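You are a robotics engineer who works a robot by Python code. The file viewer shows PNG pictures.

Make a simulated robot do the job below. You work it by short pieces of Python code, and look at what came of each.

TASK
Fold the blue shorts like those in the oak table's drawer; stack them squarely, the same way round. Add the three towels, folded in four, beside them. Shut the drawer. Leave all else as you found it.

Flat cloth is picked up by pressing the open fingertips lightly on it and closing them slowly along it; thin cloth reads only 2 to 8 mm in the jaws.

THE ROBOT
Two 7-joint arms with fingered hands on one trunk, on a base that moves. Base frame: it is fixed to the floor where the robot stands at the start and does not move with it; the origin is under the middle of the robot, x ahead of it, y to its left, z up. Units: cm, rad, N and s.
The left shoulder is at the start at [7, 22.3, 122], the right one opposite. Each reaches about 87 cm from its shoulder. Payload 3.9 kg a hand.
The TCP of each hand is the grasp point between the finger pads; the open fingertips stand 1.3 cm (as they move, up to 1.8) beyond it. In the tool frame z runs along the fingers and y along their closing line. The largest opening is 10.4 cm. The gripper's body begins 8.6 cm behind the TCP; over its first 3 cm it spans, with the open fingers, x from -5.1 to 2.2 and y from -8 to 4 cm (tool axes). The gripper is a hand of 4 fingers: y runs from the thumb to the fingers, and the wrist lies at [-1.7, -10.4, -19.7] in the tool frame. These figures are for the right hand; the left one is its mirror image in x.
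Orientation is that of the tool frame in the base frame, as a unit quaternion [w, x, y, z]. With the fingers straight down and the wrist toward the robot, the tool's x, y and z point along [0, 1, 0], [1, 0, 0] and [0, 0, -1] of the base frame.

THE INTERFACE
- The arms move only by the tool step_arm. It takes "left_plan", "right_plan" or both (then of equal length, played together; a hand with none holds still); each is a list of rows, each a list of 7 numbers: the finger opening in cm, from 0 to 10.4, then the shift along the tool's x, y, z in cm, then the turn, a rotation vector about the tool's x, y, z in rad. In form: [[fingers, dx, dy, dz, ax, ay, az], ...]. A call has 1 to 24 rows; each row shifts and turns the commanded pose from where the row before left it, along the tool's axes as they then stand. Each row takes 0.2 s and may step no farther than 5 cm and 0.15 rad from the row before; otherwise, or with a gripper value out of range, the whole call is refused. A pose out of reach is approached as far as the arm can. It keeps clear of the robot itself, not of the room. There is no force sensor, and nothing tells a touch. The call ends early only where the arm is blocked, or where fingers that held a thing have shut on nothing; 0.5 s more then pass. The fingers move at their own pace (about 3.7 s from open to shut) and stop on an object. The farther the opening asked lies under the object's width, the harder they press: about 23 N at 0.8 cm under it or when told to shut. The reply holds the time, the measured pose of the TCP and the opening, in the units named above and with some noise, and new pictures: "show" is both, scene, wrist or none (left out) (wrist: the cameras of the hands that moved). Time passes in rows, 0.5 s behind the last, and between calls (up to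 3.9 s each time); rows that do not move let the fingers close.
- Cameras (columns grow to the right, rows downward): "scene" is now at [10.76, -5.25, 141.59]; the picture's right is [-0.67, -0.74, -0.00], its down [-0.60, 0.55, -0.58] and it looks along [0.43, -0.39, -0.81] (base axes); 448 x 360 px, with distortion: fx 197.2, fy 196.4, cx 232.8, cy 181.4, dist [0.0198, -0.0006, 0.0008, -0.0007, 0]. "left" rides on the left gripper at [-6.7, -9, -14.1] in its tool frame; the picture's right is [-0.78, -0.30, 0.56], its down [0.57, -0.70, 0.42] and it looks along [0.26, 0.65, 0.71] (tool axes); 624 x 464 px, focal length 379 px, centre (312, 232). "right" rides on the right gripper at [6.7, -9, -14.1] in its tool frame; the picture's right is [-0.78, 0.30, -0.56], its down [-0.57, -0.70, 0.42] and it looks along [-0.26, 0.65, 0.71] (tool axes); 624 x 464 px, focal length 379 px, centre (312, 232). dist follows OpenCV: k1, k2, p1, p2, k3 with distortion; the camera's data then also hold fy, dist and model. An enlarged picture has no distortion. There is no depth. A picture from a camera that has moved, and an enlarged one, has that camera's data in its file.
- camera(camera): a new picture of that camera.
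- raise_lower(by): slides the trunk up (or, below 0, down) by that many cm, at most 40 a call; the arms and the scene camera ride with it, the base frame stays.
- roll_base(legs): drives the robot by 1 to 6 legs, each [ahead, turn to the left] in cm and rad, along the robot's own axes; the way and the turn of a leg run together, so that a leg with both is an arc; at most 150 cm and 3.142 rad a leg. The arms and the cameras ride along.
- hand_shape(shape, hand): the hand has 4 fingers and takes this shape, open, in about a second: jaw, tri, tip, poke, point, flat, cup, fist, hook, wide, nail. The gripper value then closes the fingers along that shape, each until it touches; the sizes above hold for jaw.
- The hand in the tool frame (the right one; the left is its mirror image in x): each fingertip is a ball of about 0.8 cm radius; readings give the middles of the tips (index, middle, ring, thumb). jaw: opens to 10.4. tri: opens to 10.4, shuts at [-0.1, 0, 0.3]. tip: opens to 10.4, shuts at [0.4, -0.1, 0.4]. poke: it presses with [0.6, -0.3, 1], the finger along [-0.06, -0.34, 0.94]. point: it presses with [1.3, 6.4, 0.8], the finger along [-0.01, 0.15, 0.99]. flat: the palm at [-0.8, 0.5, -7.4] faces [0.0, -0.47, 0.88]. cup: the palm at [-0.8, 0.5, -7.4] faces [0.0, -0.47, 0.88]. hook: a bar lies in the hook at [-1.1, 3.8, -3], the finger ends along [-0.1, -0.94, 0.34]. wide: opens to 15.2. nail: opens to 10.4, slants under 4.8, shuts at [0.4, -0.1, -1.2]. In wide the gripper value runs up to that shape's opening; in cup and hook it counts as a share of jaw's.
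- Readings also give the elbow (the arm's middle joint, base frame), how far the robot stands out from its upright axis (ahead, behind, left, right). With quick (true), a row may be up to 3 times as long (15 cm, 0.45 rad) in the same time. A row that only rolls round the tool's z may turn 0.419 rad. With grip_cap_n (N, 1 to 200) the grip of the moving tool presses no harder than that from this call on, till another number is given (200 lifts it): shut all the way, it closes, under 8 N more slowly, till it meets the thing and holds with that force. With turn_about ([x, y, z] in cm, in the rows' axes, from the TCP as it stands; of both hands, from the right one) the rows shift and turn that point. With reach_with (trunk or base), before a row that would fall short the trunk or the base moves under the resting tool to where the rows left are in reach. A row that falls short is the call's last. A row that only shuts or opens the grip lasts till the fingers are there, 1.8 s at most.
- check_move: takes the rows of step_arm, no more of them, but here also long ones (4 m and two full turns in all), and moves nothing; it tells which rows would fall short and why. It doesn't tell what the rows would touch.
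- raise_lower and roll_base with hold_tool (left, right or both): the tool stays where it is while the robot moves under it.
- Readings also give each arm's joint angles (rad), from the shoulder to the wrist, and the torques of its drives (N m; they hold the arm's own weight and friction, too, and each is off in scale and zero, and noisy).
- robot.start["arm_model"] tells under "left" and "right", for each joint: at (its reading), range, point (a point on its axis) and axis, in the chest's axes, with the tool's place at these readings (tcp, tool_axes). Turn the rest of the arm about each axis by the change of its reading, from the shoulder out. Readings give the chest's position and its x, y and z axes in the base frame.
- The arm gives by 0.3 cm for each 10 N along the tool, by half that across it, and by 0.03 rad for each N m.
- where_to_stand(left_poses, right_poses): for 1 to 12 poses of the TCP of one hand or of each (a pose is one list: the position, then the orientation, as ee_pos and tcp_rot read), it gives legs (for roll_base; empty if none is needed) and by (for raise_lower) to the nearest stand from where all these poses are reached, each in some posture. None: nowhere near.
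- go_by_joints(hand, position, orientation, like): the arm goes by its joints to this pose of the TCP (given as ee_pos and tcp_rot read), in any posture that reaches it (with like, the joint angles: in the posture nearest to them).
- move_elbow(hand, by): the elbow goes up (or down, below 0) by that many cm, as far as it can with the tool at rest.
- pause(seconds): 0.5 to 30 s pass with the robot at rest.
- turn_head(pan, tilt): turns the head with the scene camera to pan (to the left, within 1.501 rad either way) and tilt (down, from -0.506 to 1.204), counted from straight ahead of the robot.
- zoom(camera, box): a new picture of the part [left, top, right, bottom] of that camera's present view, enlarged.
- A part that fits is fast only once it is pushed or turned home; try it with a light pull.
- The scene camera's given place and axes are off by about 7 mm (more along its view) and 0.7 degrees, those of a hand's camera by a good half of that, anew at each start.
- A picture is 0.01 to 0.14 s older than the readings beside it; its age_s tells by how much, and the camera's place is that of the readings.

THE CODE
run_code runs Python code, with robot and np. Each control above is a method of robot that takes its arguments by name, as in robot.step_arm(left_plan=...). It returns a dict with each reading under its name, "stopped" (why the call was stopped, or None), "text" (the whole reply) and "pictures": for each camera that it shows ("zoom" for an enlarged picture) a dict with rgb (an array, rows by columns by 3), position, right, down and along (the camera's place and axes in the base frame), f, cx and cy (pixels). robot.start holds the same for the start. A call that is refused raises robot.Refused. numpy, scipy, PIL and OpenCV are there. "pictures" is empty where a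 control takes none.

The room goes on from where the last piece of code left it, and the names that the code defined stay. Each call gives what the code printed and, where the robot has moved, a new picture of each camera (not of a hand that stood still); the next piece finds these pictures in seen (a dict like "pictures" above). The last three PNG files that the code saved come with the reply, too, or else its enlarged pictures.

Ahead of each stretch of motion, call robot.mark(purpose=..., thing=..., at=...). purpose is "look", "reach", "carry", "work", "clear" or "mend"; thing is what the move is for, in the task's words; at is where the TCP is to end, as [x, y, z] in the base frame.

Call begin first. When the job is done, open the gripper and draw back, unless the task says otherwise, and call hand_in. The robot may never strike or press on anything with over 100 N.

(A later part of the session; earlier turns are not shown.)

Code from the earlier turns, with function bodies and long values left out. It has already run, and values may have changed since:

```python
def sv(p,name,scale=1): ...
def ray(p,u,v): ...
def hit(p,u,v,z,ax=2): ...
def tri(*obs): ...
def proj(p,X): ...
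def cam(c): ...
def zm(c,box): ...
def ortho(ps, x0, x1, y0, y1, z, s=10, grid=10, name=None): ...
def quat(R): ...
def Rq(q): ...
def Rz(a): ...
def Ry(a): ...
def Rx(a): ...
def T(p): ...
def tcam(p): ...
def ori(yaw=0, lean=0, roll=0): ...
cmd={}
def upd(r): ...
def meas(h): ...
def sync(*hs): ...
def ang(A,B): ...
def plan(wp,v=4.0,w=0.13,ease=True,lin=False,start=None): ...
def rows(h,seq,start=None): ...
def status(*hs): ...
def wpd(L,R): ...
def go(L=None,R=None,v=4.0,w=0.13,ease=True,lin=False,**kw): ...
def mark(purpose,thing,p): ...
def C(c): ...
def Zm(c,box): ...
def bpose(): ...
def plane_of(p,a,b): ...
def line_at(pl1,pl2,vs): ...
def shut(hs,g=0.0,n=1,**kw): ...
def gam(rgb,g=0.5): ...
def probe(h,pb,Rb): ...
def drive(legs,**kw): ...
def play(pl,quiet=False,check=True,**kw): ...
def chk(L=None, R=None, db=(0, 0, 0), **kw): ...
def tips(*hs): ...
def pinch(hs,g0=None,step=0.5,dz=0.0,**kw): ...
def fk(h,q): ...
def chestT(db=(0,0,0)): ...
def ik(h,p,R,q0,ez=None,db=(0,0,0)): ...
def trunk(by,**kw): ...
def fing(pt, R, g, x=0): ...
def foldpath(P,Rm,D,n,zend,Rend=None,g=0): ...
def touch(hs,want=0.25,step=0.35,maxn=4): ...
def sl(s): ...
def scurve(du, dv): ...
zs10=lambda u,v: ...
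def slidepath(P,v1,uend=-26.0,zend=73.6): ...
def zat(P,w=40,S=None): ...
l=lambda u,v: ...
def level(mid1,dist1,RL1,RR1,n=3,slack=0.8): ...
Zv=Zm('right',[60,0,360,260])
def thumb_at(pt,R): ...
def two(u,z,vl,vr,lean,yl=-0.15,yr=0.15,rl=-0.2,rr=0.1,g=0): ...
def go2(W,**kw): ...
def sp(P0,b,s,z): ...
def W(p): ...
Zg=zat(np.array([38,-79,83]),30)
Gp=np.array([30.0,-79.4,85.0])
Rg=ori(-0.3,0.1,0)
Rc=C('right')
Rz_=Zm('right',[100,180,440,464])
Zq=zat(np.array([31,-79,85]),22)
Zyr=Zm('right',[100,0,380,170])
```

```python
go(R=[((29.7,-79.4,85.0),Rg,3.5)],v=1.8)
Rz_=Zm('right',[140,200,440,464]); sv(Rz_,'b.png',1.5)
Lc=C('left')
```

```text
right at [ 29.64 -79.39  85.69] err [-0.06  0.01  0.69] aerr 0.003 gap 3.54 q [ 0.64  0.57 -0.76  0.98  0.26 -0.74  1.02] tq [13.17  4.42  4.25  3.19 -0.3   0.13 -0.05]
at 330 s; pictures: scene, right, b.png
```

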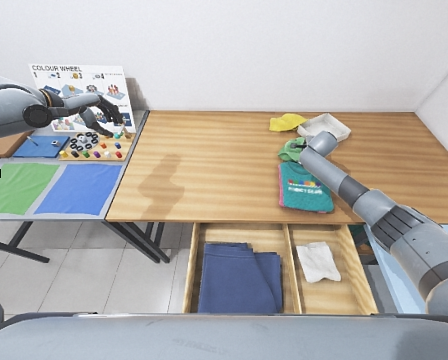

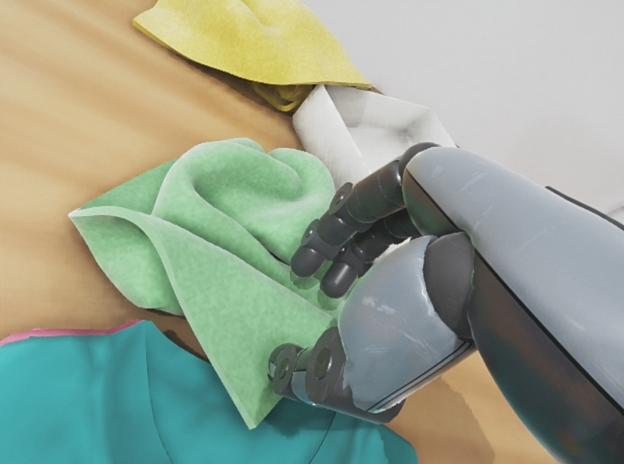

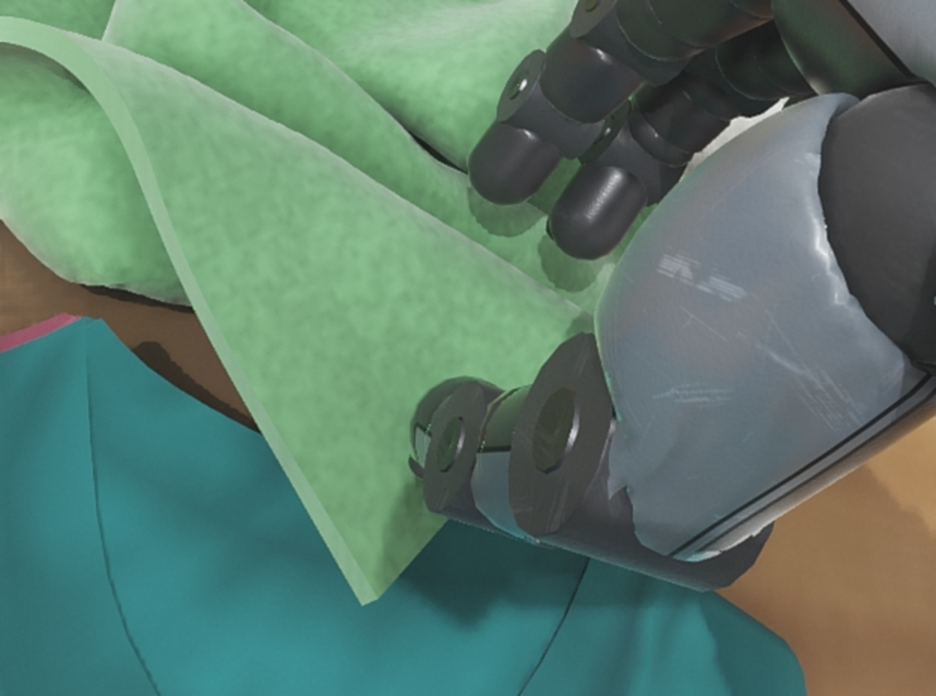

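```python
Rg2=ori(-0.3,-0.1,0)
pl=[(np.array([29.8,-79.35,85.5]),ori(-0.3,0.0,0),3.5),(np.array([29.9,-79.3,85.45]),Rg2,3.2),(np.array([29.9,-79.3,85.4]),Rg2,2.7),(np.array([29.9,-79.3,85.3]),Rg2,2.2),(np.array([29.9,-79.3,85.15]),Rg2,1.7),(np.array([29.9,-79.3,85.05]),Rg2,1.3),(np.array([29.9,-79.3,85.0]),Rg2,0),(np.array([29.9,-79.3,85.0]),Rg2,0)]
play({'right':pl})
Rz_=Zm('right',[140,200,440,464]); sv(Rz_,'b.png',1.5)
```

```text
right at [ 29.94 -79.36  85.14] err [ 0.04 -0.06  0.14] aerr 0.002 gap 0.78 q [ 0.8   0.51 -0.77  0.76  0.58 -0.84  0.76] tq [19.7   6.45  5.31  4.21 -1.07  0.59  0.01]
at 333 s; pictures: scene, right, b.png
```

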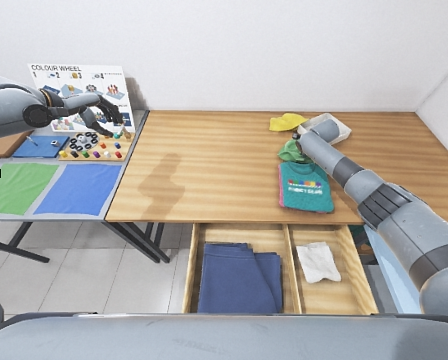

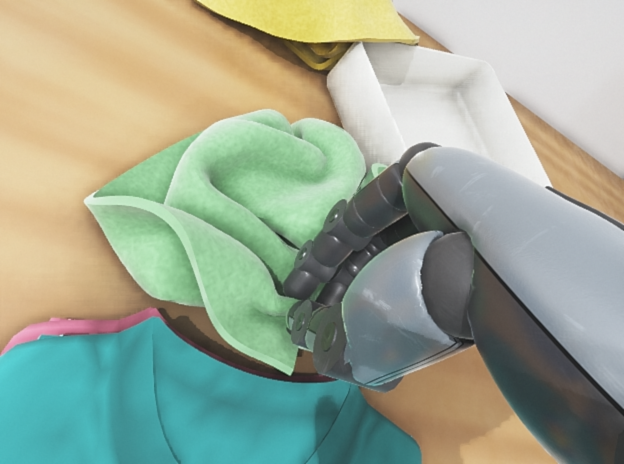

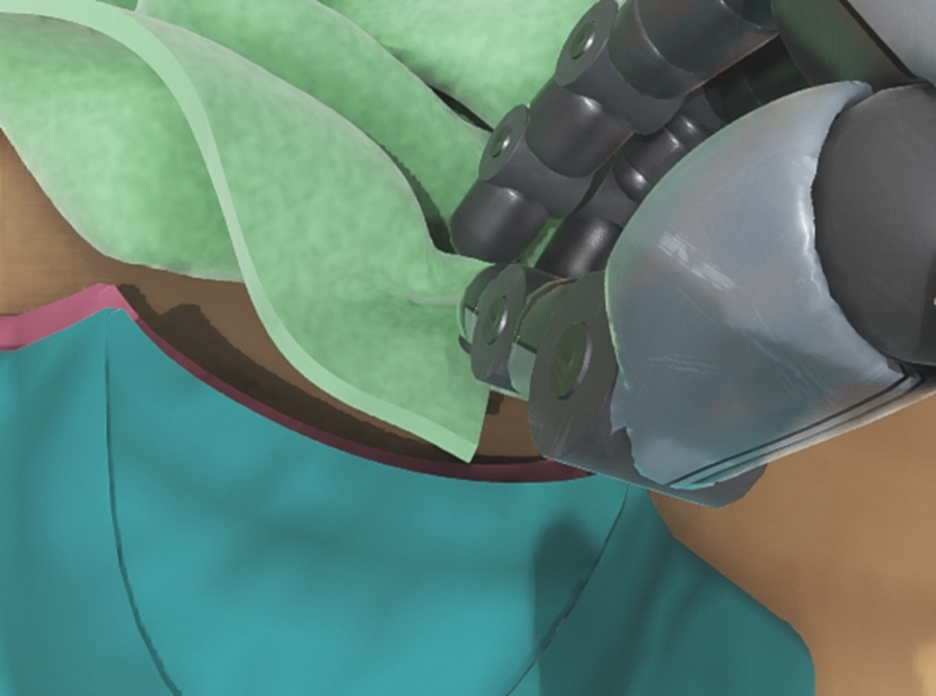

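```python
mark('carry','green towel',[26,-52,118])
go(R=[((31,-78.5,90),ori(-0.3,0.05,0),0),((33,-76,99),ori(-0.2,0.2,0),0),((35,-68,110),ori(0,0.4,0),0),((32,-57,117),ori(0.1,0.5,0),0),((26,-52,118),ori(0.15,0.5,0),0)],v=[2.0,3.0,3.5,3.5,3.0])
Zq=zat(np.array([26,-50,100]),50); sv(Zq,'a.png',2)
```

```text
right at [ 25.91 -52.02 118.08] err [-0.09 -0.02  0.08] aerr 0.005 gap 0.49 q [ 0.83  0.61 -0.78  1.83  0.13 -1.17  1.  ] tq [17.93  2.06  8.76  4.45 -1.29  0.71 -0.01]
at 338 s; pictures: scene, right, a.png
```

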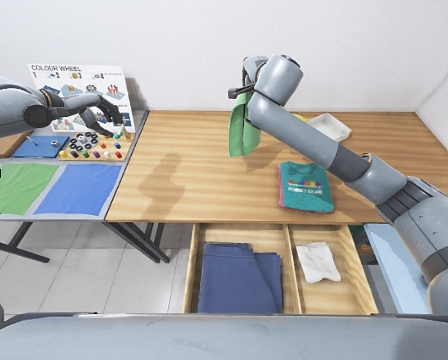

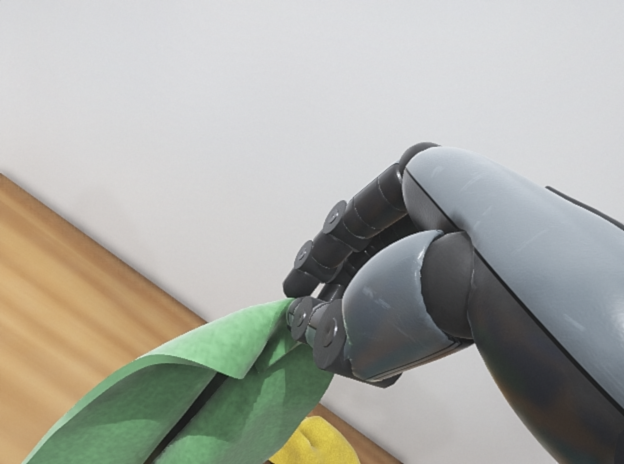

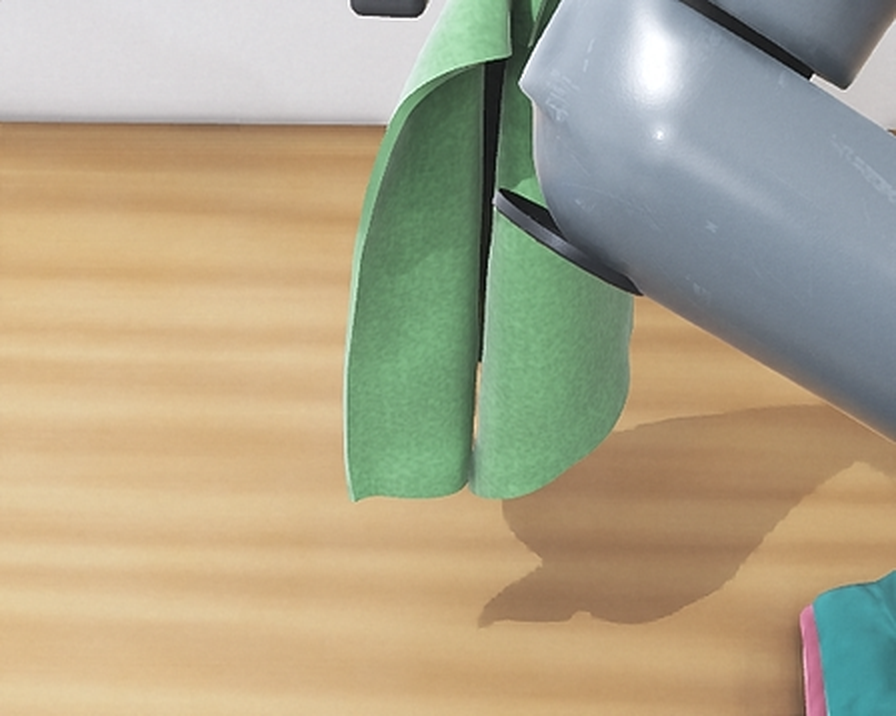

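```python
Lc=C('left'); sv(Lc,'b.png',1.5); status('left')
Rz_=Zm('right',[200,250,400,420]); sv(Rz_,'c.png',1.5)
print([hit(Zq,354/2,500/2,u,0).round(1) for u in (18,22,26)])
```

```text
left at [ 16.78 -12.04 112.13] err [-0.07 -0.05  0.13] aerr 0.002 gap 3.51 q [ 0.9   1.76 -1.1   1.98  1.62 -0.41  0.35] tq [11.69  9.22  9.11 -1.17 -0.92  0.97  0.06]
[array([ 18. , -46.1,  99.9]), array([ 22. , -46. ,  95.7]), array([ 26. , -45.8,  91.6])]
at 343 s; pictures: b.png, c.png
```

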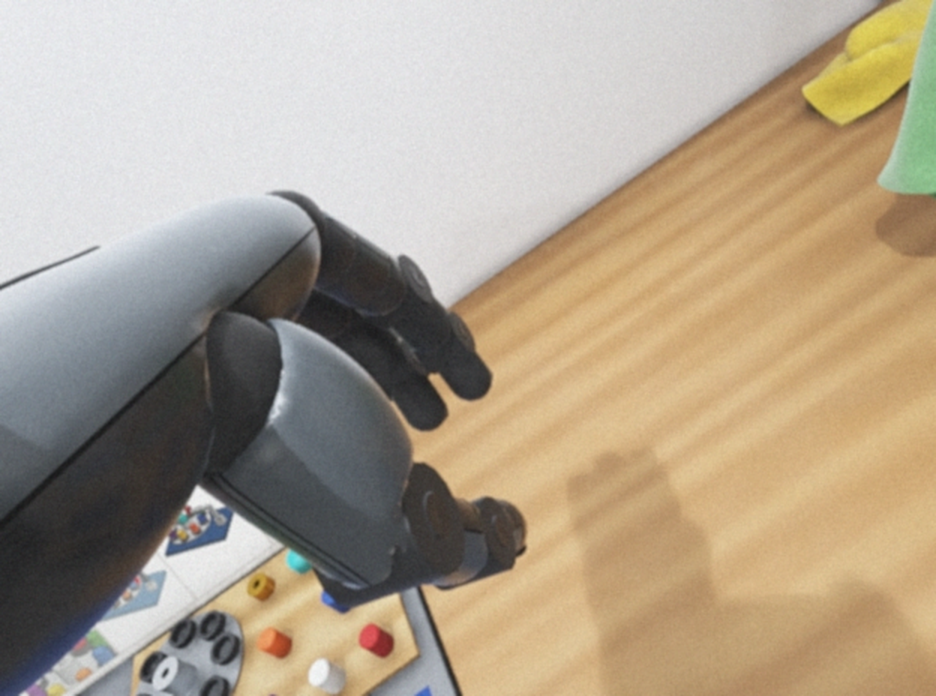

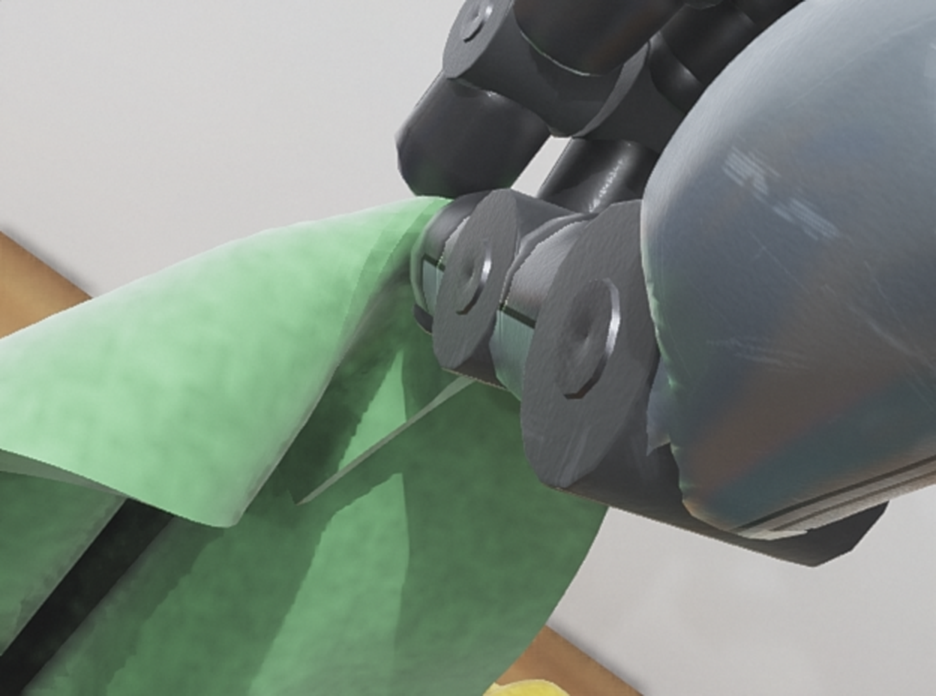

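```python
mark('reach','green towel corner',[24,-47,96])
go(L=[((16,-25,104),ori(0.2,0.1,-0.75),3.5),((16,-37,98),ori(0.6,0,-1.25),3.5)],v=4.2,w=0.14)
Lc=C('left'); sv(Lc,'b.png',1.5); Zq=zat(np.array([24,-48,96]),36); sv(Zq,'a.png',2)
```

```text
left at [ 16.   -37.03  98.15] err [-0.   -0.03  0.15] aerr 0.006 gap 3.48 q [-0.11  0.27 -0.42  1.8  -0.2  -0.3   1.8 ] tq [ 8.22 -0.46  2.18  9.27 -0.98  1.15 -0.02]
at 348 s; pictures: scene, left, b.png, a.png
```

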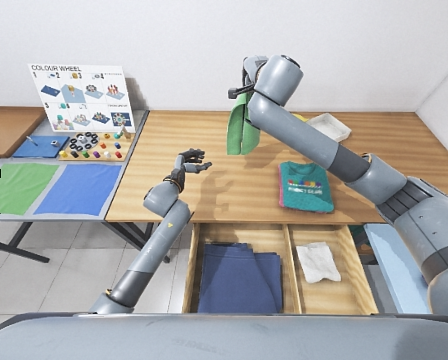

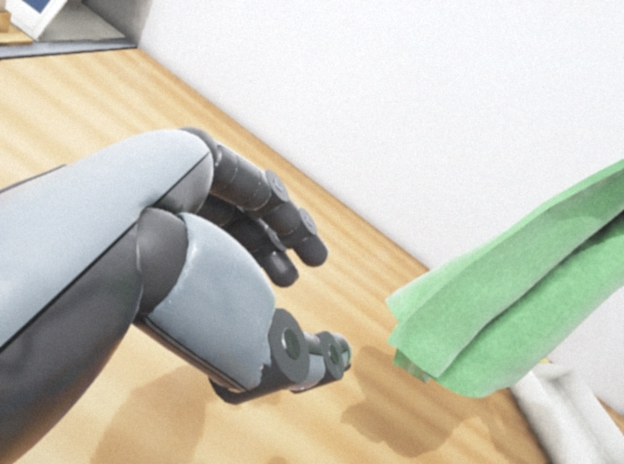

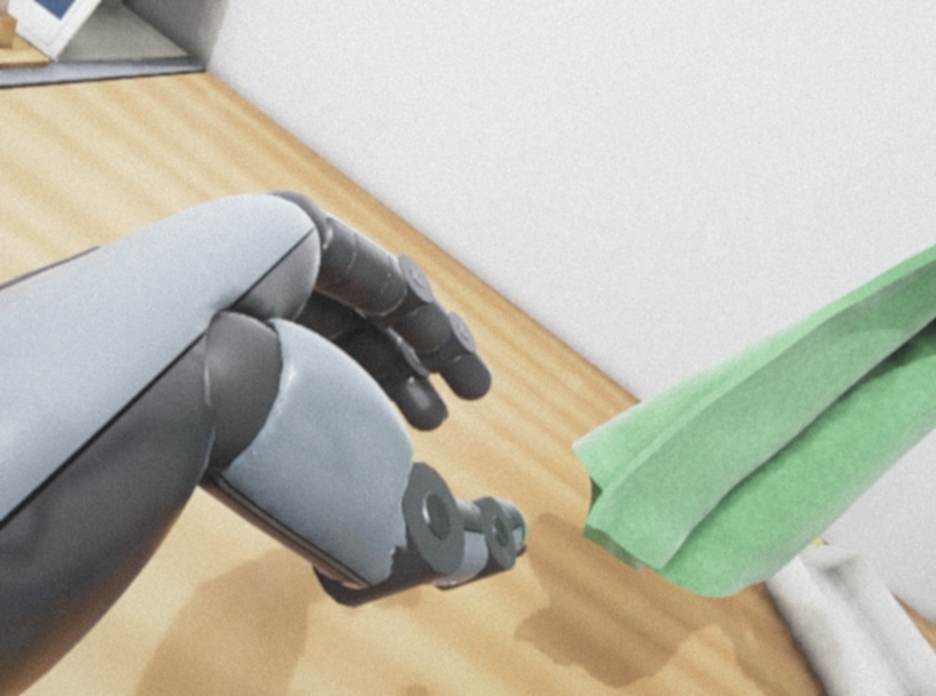

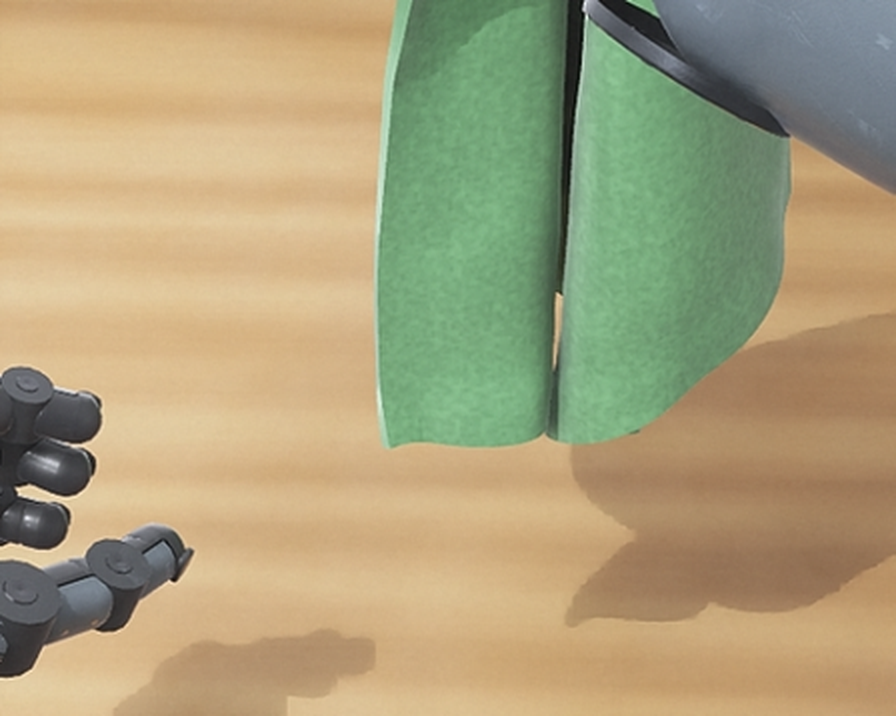

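```python
Lz=Zm('left',[360,230,560,410]); sv(Lz,'b.png',1.5)
for u in (22,24,26,28):
    P=hit(Zq,389/2,447/2,u,0); print(P.round(1),(np.array(proj(Lz,P))*1.5).round())
for u in (22,24,26,28):
    P=hit(Zq,546/2,433/2,u,0); print(P.round(1),(np.array(proj(Lz,P))*1.5).round())
```

```text
[ 22.  -45.8  94.5] [250. 485.]
[ 24.  -45.8  92.3] [170. 464.]
[ 26.  -45.7  90.2] [105. 447.]
[ 28.  -45.6  88. ] [ 50. 433.]
[ 22.  -50.7  95.1] [488. 616.]
[ 24.  -50.8  93. ] [394. 587.]
[ 26.  -50.9  90.9] [317. 563.]
[ 28.  -51.1  88.8] [253. 543.]
at 348 s; pictures: b.png
```

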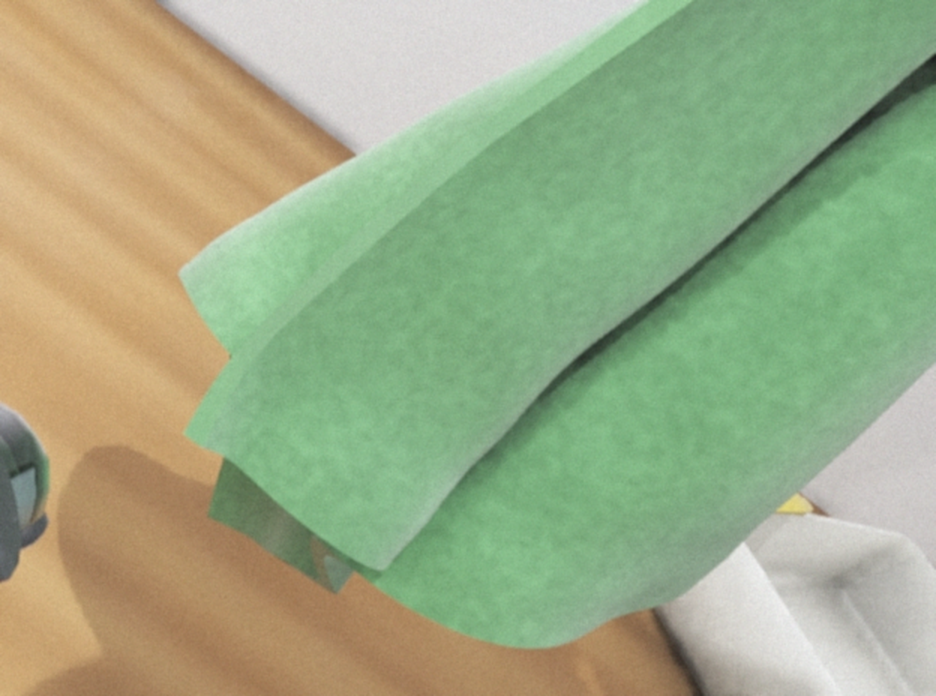

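```python
def match(A,pt,B,poly,us):
    poly=np.array(poly,float); best=None
    for u in us:
        P=hit(A,pt[0],pt[1],u,0); q=np.array(proj(B,P)); d=1e9
        for a,c in zip(poly[:-1],poly[1:]):
            t=np.clip((q-a)@(c-a)/((c-a)@(c-a)),0,1); d=min(d,np.linalg.norm(q-a-t*(c-a)))
        if best is None or d<best[0]: best=(round(d,1),P.round(1))
    return best
poly=np.array([(195,437),(255,350),(340,275),(480,150),(670,0)])/1.5
for pt in [(389,447),(380,400),(377,330),(378,250),(384,130)]: print(pt,match(Zq,np.array(pt)/2,Lz,poly,np.arange(18,30,0.1)))
print(tri((Zq,389/2,447/2),(Lz,195/1.5,437/1.5)),tri((Zq,546/2,433/2),(Lz,385/1.5,570/1.5)))
print([hit(Lz,180/1.5,272/1.5,v,1).round(1) for v in (-45,-46,-48)])
```

```text
(389, 447) (np.float64(21.8), array([ 23.5, -45.8,  92.8]))
(380, 400) (np.float64(0.4), array([ 24.3, -45.5,  94.2]))
(377, 330) (np.float64(0.6), array([ 24.8, -45.5,  96.7]))
(378, 250) (np.float64(0.2), array([ 25.2, -45.5,  99.7]))
(384, 130) (np.float64(0.5), array([ 25.6, -45.8, 103.9]))
(array([ 23.67, -45.68,  93.08]), [0.3, 0.3]) (array([ 24.38, -50.82,  92.78]), [0.13, 0.13])
[array([ 28.4, -45. ,  93.3]), array([ 30.6, -46. ,  92.1]), array([ 34.9, -48. ,  89.5])]
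at 348 s; pictures: none, as the robot has not moved
```

```python
Rg=ori(0.1,0,-1.4); G=np.array([24.9,-47.8,95.3]); pre=G-Rg[:,2]*6.5
mark('reach','green towel corner',G)
go(L=[(pre+[-0.8,1.0,0.2],ori(0.2,0,-1.38),3.0),(G-Rg[:,2]*3.5,Rg,3.0),(G,Rg,3.0)],v=[3.2,2.5,2.2])
Lc=C('left'); sv(Lc,'b.png',1.5); Zq=zat(G,22); sv(Zq,'a.png',2)
```

```text
left at [ 24.9  -47.85  95.59] err [ 0.   -0.05  0.29] aerr 0.003 gap 3.05 q [ 0.62  0.48 -1.04  1.06  0.37  0.34  1.94] tq [16.24  3.46  6.15  5.31 -0.65  0.93 -0.06]
at 351 s; pictures: scene, left, b.png, a.png
```

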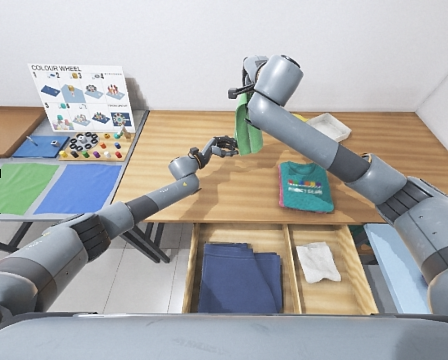

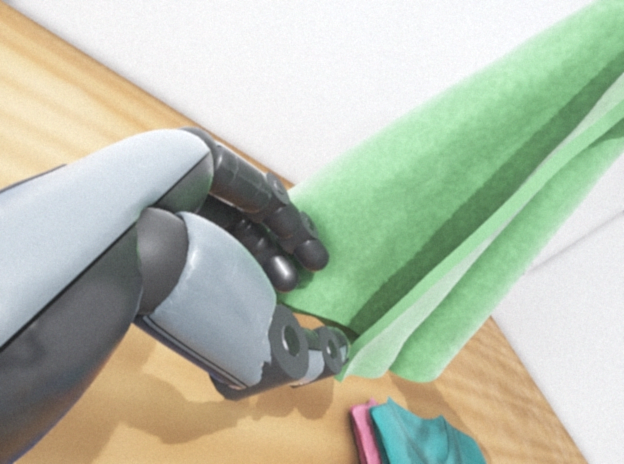

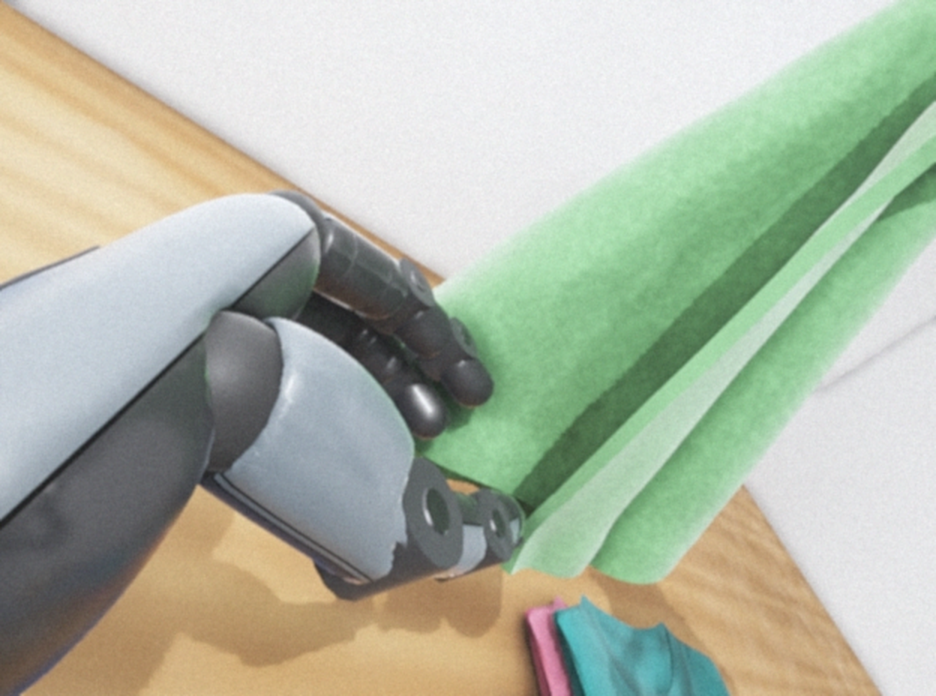

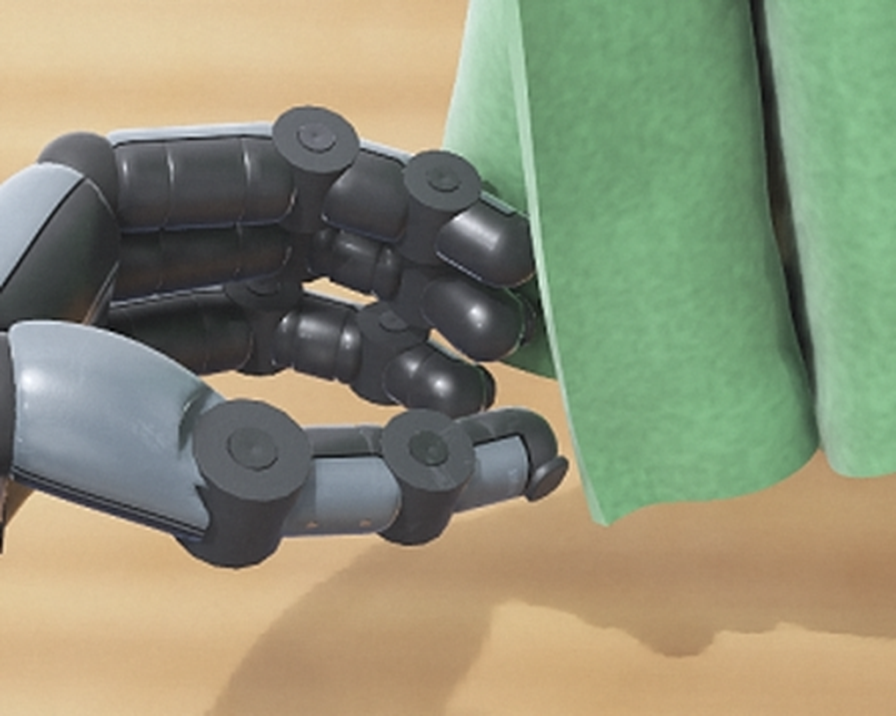

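```python
Cn=tri((Zq,603/2,523/2),(Lc,510/1.5,572/1.5)); print(Cn, (Rg.T@(Cn[0]-G)).round(1))
poly=np.array([(510,565),(560,500),(640,430),(760,310),(880,170)])/1.5
for pt in [(590,480),(560,370),(535,230),(520,50)]:
    m=match(Zq,np.array(pt)/2,Lc,poly,np.arange(18,30,0.1)); print(pt,m,(Rg.T@(m[1]-G)).round(1))
F=tri((Zq,815/2,450/2),(Lc,583/1.5,573/1.5)); print(F)
tips('left')
print(np.array(proj(Zq,G+Rg@np.array([0,-2.35,0.3])))*2, np.array(proj(Lc,G+Rg@np.array([0,-2.35,0.3])))*1.5)
```

```text
(array([ 22.56, -50.66,  93.7 ]), [0.03, 0.03]) [ 1.1 -2.6  2.8]
(590, 480) (np.float64(0.2), array([ 22.8, -50.4,  94.6])) [ 0.3 -2.3  2.5]
(560, 370) (np.float64(0.2), array([ 23.1, -49.8,  97.2])) [-2.2 -2.   1.5]
(535, 230) (np.float64(0.2), array([ 23.1, -49.2, 100.7])) [-5.5 -1.9  0.3]
(520, 50) (np.float64(0.2), array([ 23.5, -48.9, 104.4])) [-9.1 -1.5 -0.6]
(array([ 23.36, -54.68,  94.28]), [0.4, 0.4])
left tips z [96.46 94.4  92.49 95.54] tool [[-0.95, 2.24, 0.4], [1.15, 2.16, 0.32], [3.15, 2.38, -0.04], [0.01, -2.44, 0.27]]
[481.94 463.07] [493.57 532.89]
at 351 s; pictures: none, as the robot has not moved
```

```python
Rg=ori(0.45,0,-1.4); G=np.array([23.4,-48.2,95.2])
mark('mend','green towel corner',G)
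go(L=[(G,Rg,3.0)],v=1.0,w=0.08)
Lc=C('left'); sv(Lc,'b.png',1.5); Zq=zat(G,22); sv(Zq,'a.png',2)
```

```text
left at [ 23.41 -48.25  95.39] err [ 0.01 -0.05  0.19] aerr 0.003 gap 3.05 q [ 0.21  0.05 -0.45  1.31  0.08 -0.03  1.53] tq [13.09 -2.83  1.08  8.94 -0.88  1.27 -0.02]
at 354 s; pictures: scene, left, b.png, a.png
```

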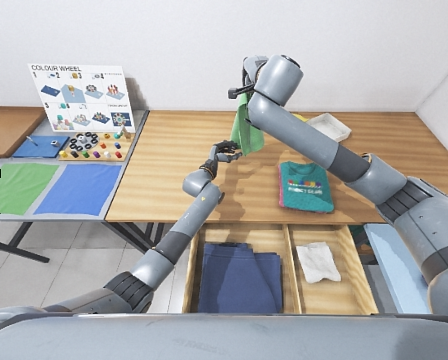

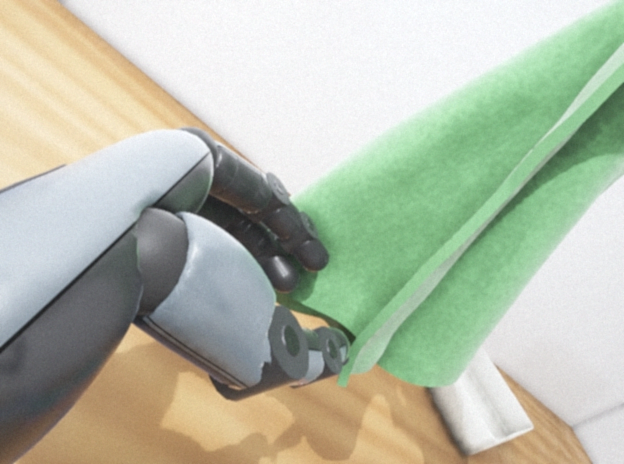

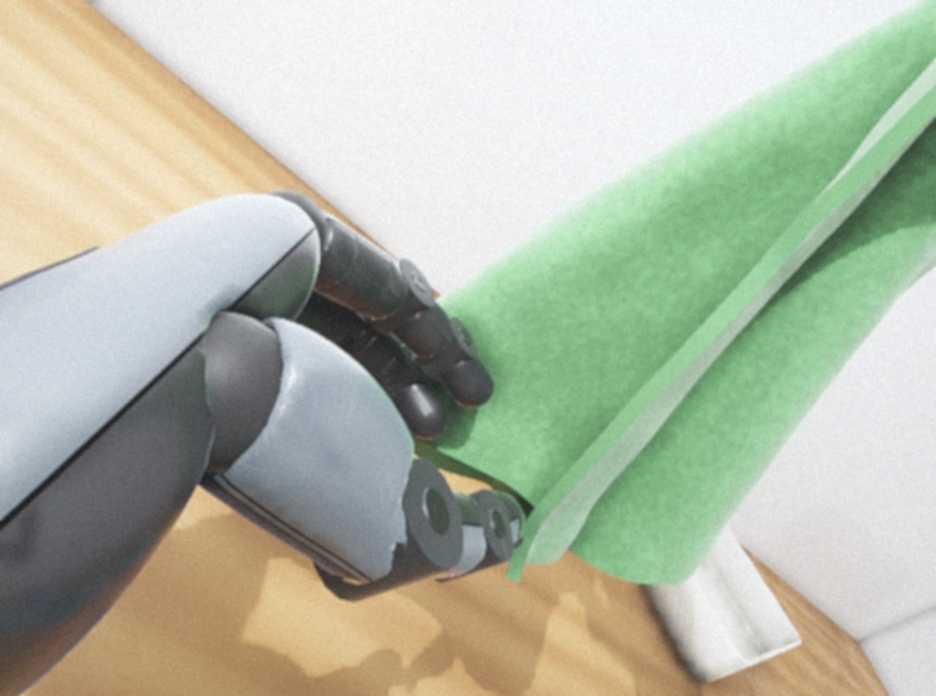

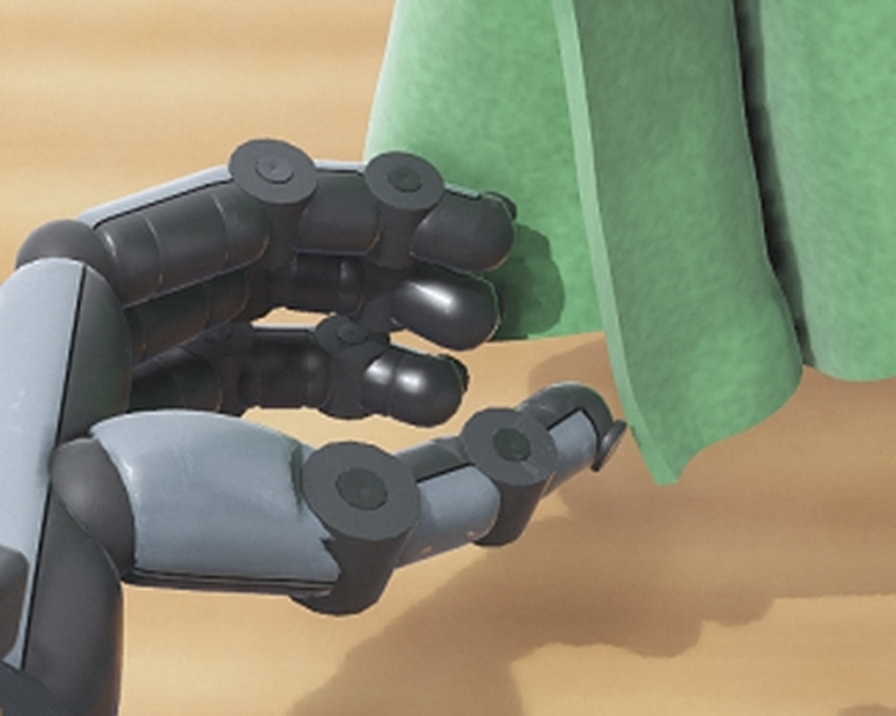

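```python
Rg=ori(0.3,0,-1.4)
go(L=[((22.0,-42.0,96.0),Rg,4.6)],v=2.0,w=0.08)
Lc=C('left'); Lz=Zm('left',[260,200,560,424]); sv(Lz,'b.png',1.5); Zq=zat(np.array([24,-46,95]),22); sv(Zq,'a.png',2)
```

```text
left at [ 21.98 -41.97  96.19] err [-0.02  0.03  0.19] aerr 0.005 gap 4.51 q [ 0.28  0.49 -0.69  1.41  0.31  0.09  1.73] tq [13.85  2.4   4.7   7.52 -0.8   1.21 -0.03]
at 358 s; pictures: scene, left, b.png, a.png
```

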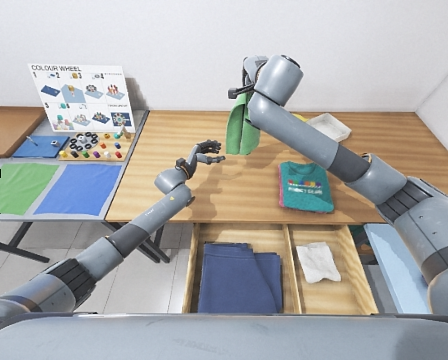

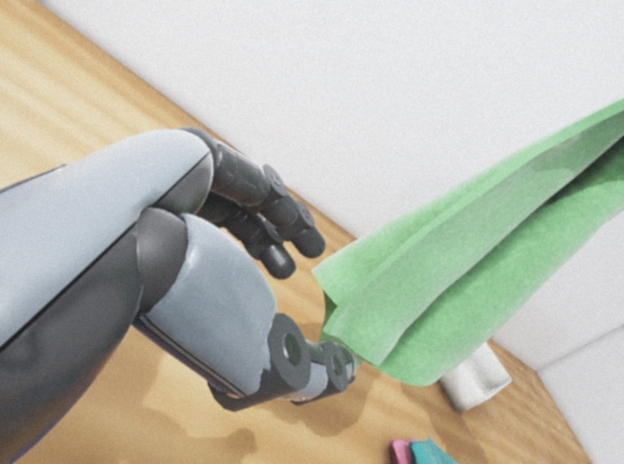

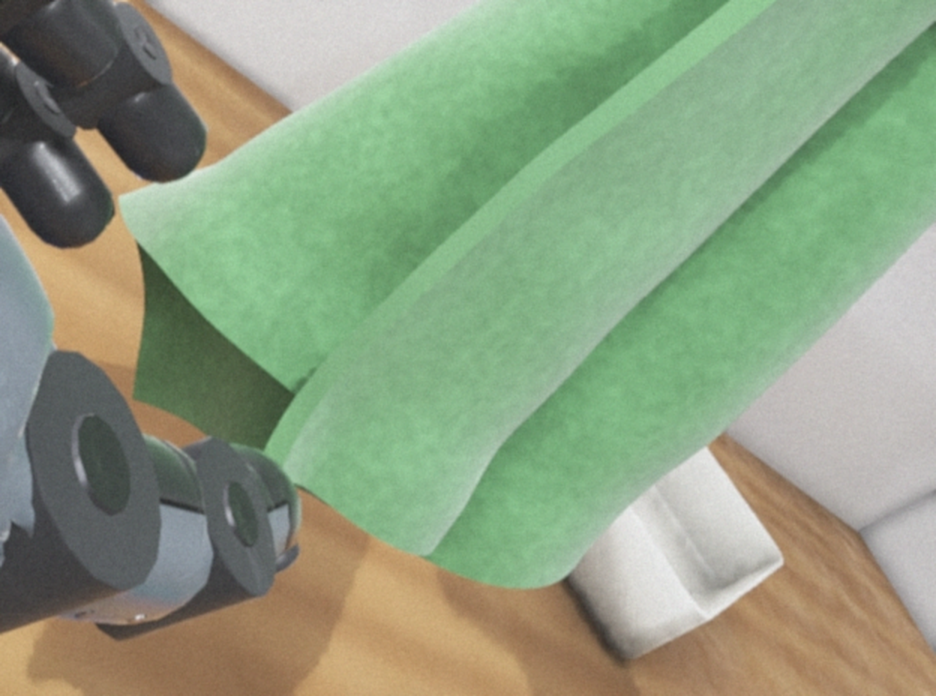

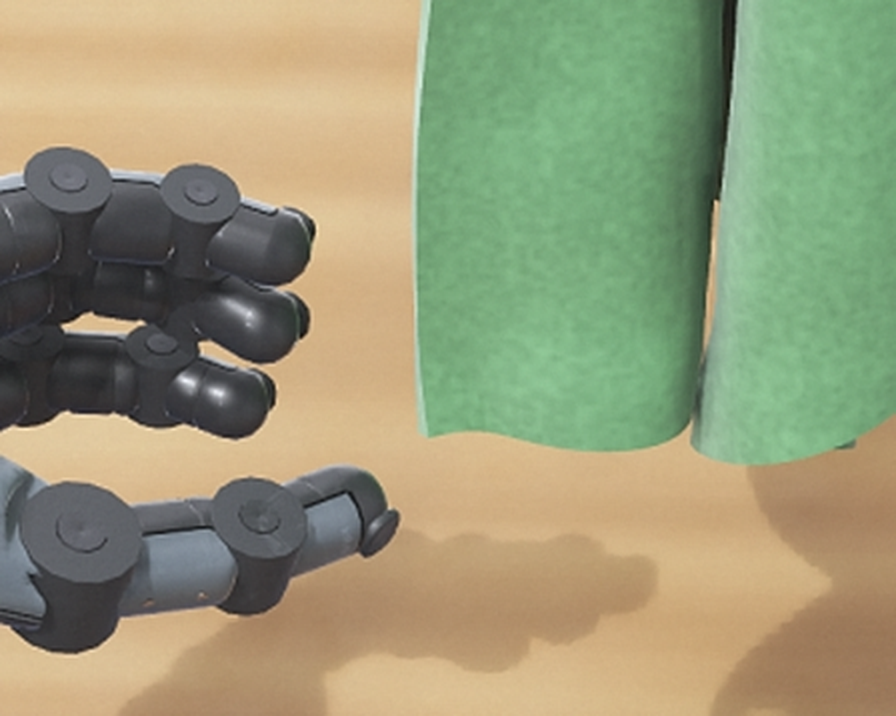

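```python
Pc=cmd['left'][0]
poly=np.array([(262,475),(300,405),(400,305),(520,190),(740,10)])/1.5
for pt in [(428,435),(421,380),(416,280),(417,150),(424,30)]:
    m=match(Zq,np.array(pt)/2,Lz,poly,np.arange(18,30,0.1)); print(pt,m,(Rg.T@(m[1]-Pc)).round(1))
F=tri((Zq,690/2,430/2),(Lz,428/1.5,555/1.5)); print(F,(Rg.T@(F[0]-Pc)).round(1))
# check of both cameras on the hand's own tips
for nm,a,c in [('index',(270,245),(150,130)),('middle',(255,323),(58,192))]:
    t=tri((Zq,a[0]/2,a[1]/2),(Lz,c[0]/1.5,c[1]/1.5)); print(nm,t,(Rg.T@(t[0]-meas('left')[0])).round(1))
tips('left')
print('lobe',[ (Rg.T@(hit(Lz,122/1.5,200/1.5,v,1)-Pc)).round(1) for v in (-45,-46,-47)])
```

```text
(428, 435) (np.float64(0.6), array([ 22.1, -45.4,  95.1])) [ 0.3 -0.9  3.4]
(421, 380) (np.float64(0.0), array([ 22.5, -45.3,  96.2])) [-0.8 -0.5  3.2]
(416, 280) (np.float64(1.2), array([ 22.9, -45.2,  98.4])) [-2.9 -0.1  2.9]
(417, 150) (np.float64(1.3), array([ 23.3, -45.3, 101.3])) [-5.8  0.3  2.6]
(424, 30) (np.float64(1.4), array([ 23.6, -45.5, 103.9])) [-8.4  0.5  2.4]
(array([ 22.69, -50.51,  94.4 ]), [0.16, 0.16]) [ 0.2 -1.9  8.5]
index (array([ 26.6 , -42.03,  96.14]), [0.31, 0.31]) [-0.2  4.4  1.4]
middle (array([ 26.62, -41.63,  93.96]), [0.29, 0.29]) [2.  4.5 1.4]
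left tips z [97.12 95.07 92.99 96.16] tool [[-1.02, 2.92, 0.45], [1.08, 3.09, 0.37], [3.23, 3.12, 0.13], [-0.02, -3.2, 0.27]]
lobe [array([2.7, 7.6, 6. ]), array([3.4, 9. , 7.7]), array([ 4.2, 10.3,  9.3])]
at 358 s; pictures: none, as the robot has not moved
```

```python
G=Pc+Rg@np.array([-2.8,-2.0,4.4]); print(G)
mark('reach','green towel corner',G)
go(L=[(Pc+Rg@np.array([-2.2,-1.8,0.4]),Rg,4.2),(G,Rg,4.2)],v=[1.8,2.0])
Lz=Zm('left',[240,200,540,424]); sv(Lz,'b.png',1.5); Zq=zat(G,22); sv(Zq,'a.png',2)
```

```text
[ 21.51 -47.19  98.01]
left at [ 21.52 -47.29  98.28] err [ 0.01 -0.1   0.27] aerr 0.004 gap 4.24 q [ 0.26  0.35 -0.64  1.47  0.24 -0.04  1.67] tq [12.3   0.76  4.04  8.72 -0.96  1.08 -0.07]
at 361 s; pictures: scene, left, b.png, a.png
```

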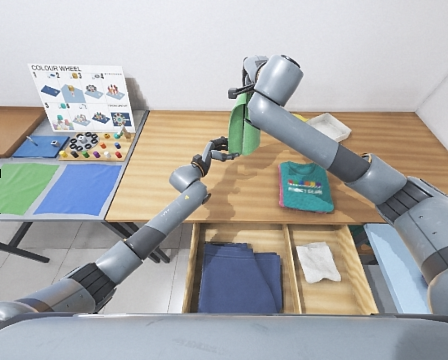

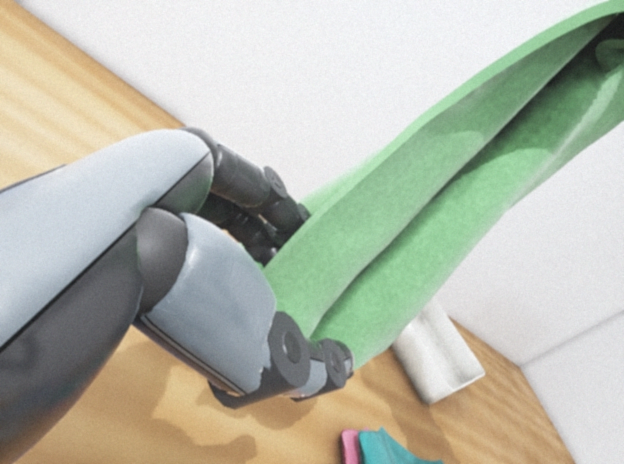

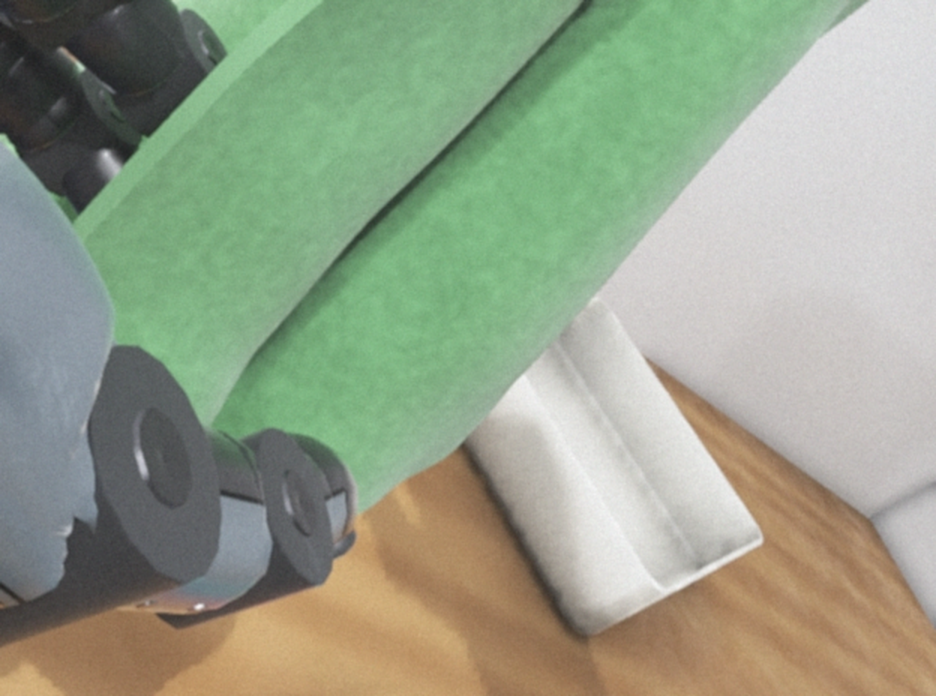

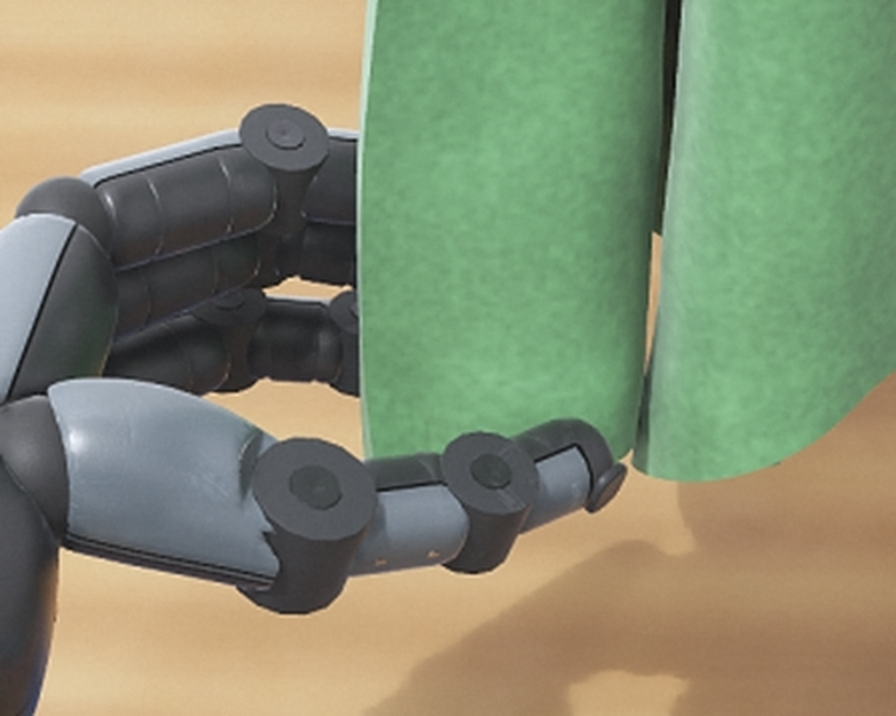

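```python
G2=G+Rg@np.array([0.4,0.2,-0.6])
play({'left':[((G+G2)/2,Rg,3.4),(G2,Rg,2.6),(G2,Rg,0),(G2,Rg,0)]})
Lz=Zm('left',[200,180,500,404]); sv(Lz,'b.png',1.5); Zq=zat(G,22); sv(Zq,'a.png',2)
print(np.linalg.norm(cmd['left'][0]-cmd['right'][0]))
```

```text
left at [ 21.54 -46.54  98.01] err [ 0.03 -0.05  0.29] aerr 0.005 gap 0.0 q [ 0.26  0.37 -0.64  1.46  0.25 -0.02  1.67] tq [12.82  0.46  4.01  8.3  -0.92  1.1  -0.07]
21.48842624289583
at 366 s; pictures: scene, left, b.png, a.png
```

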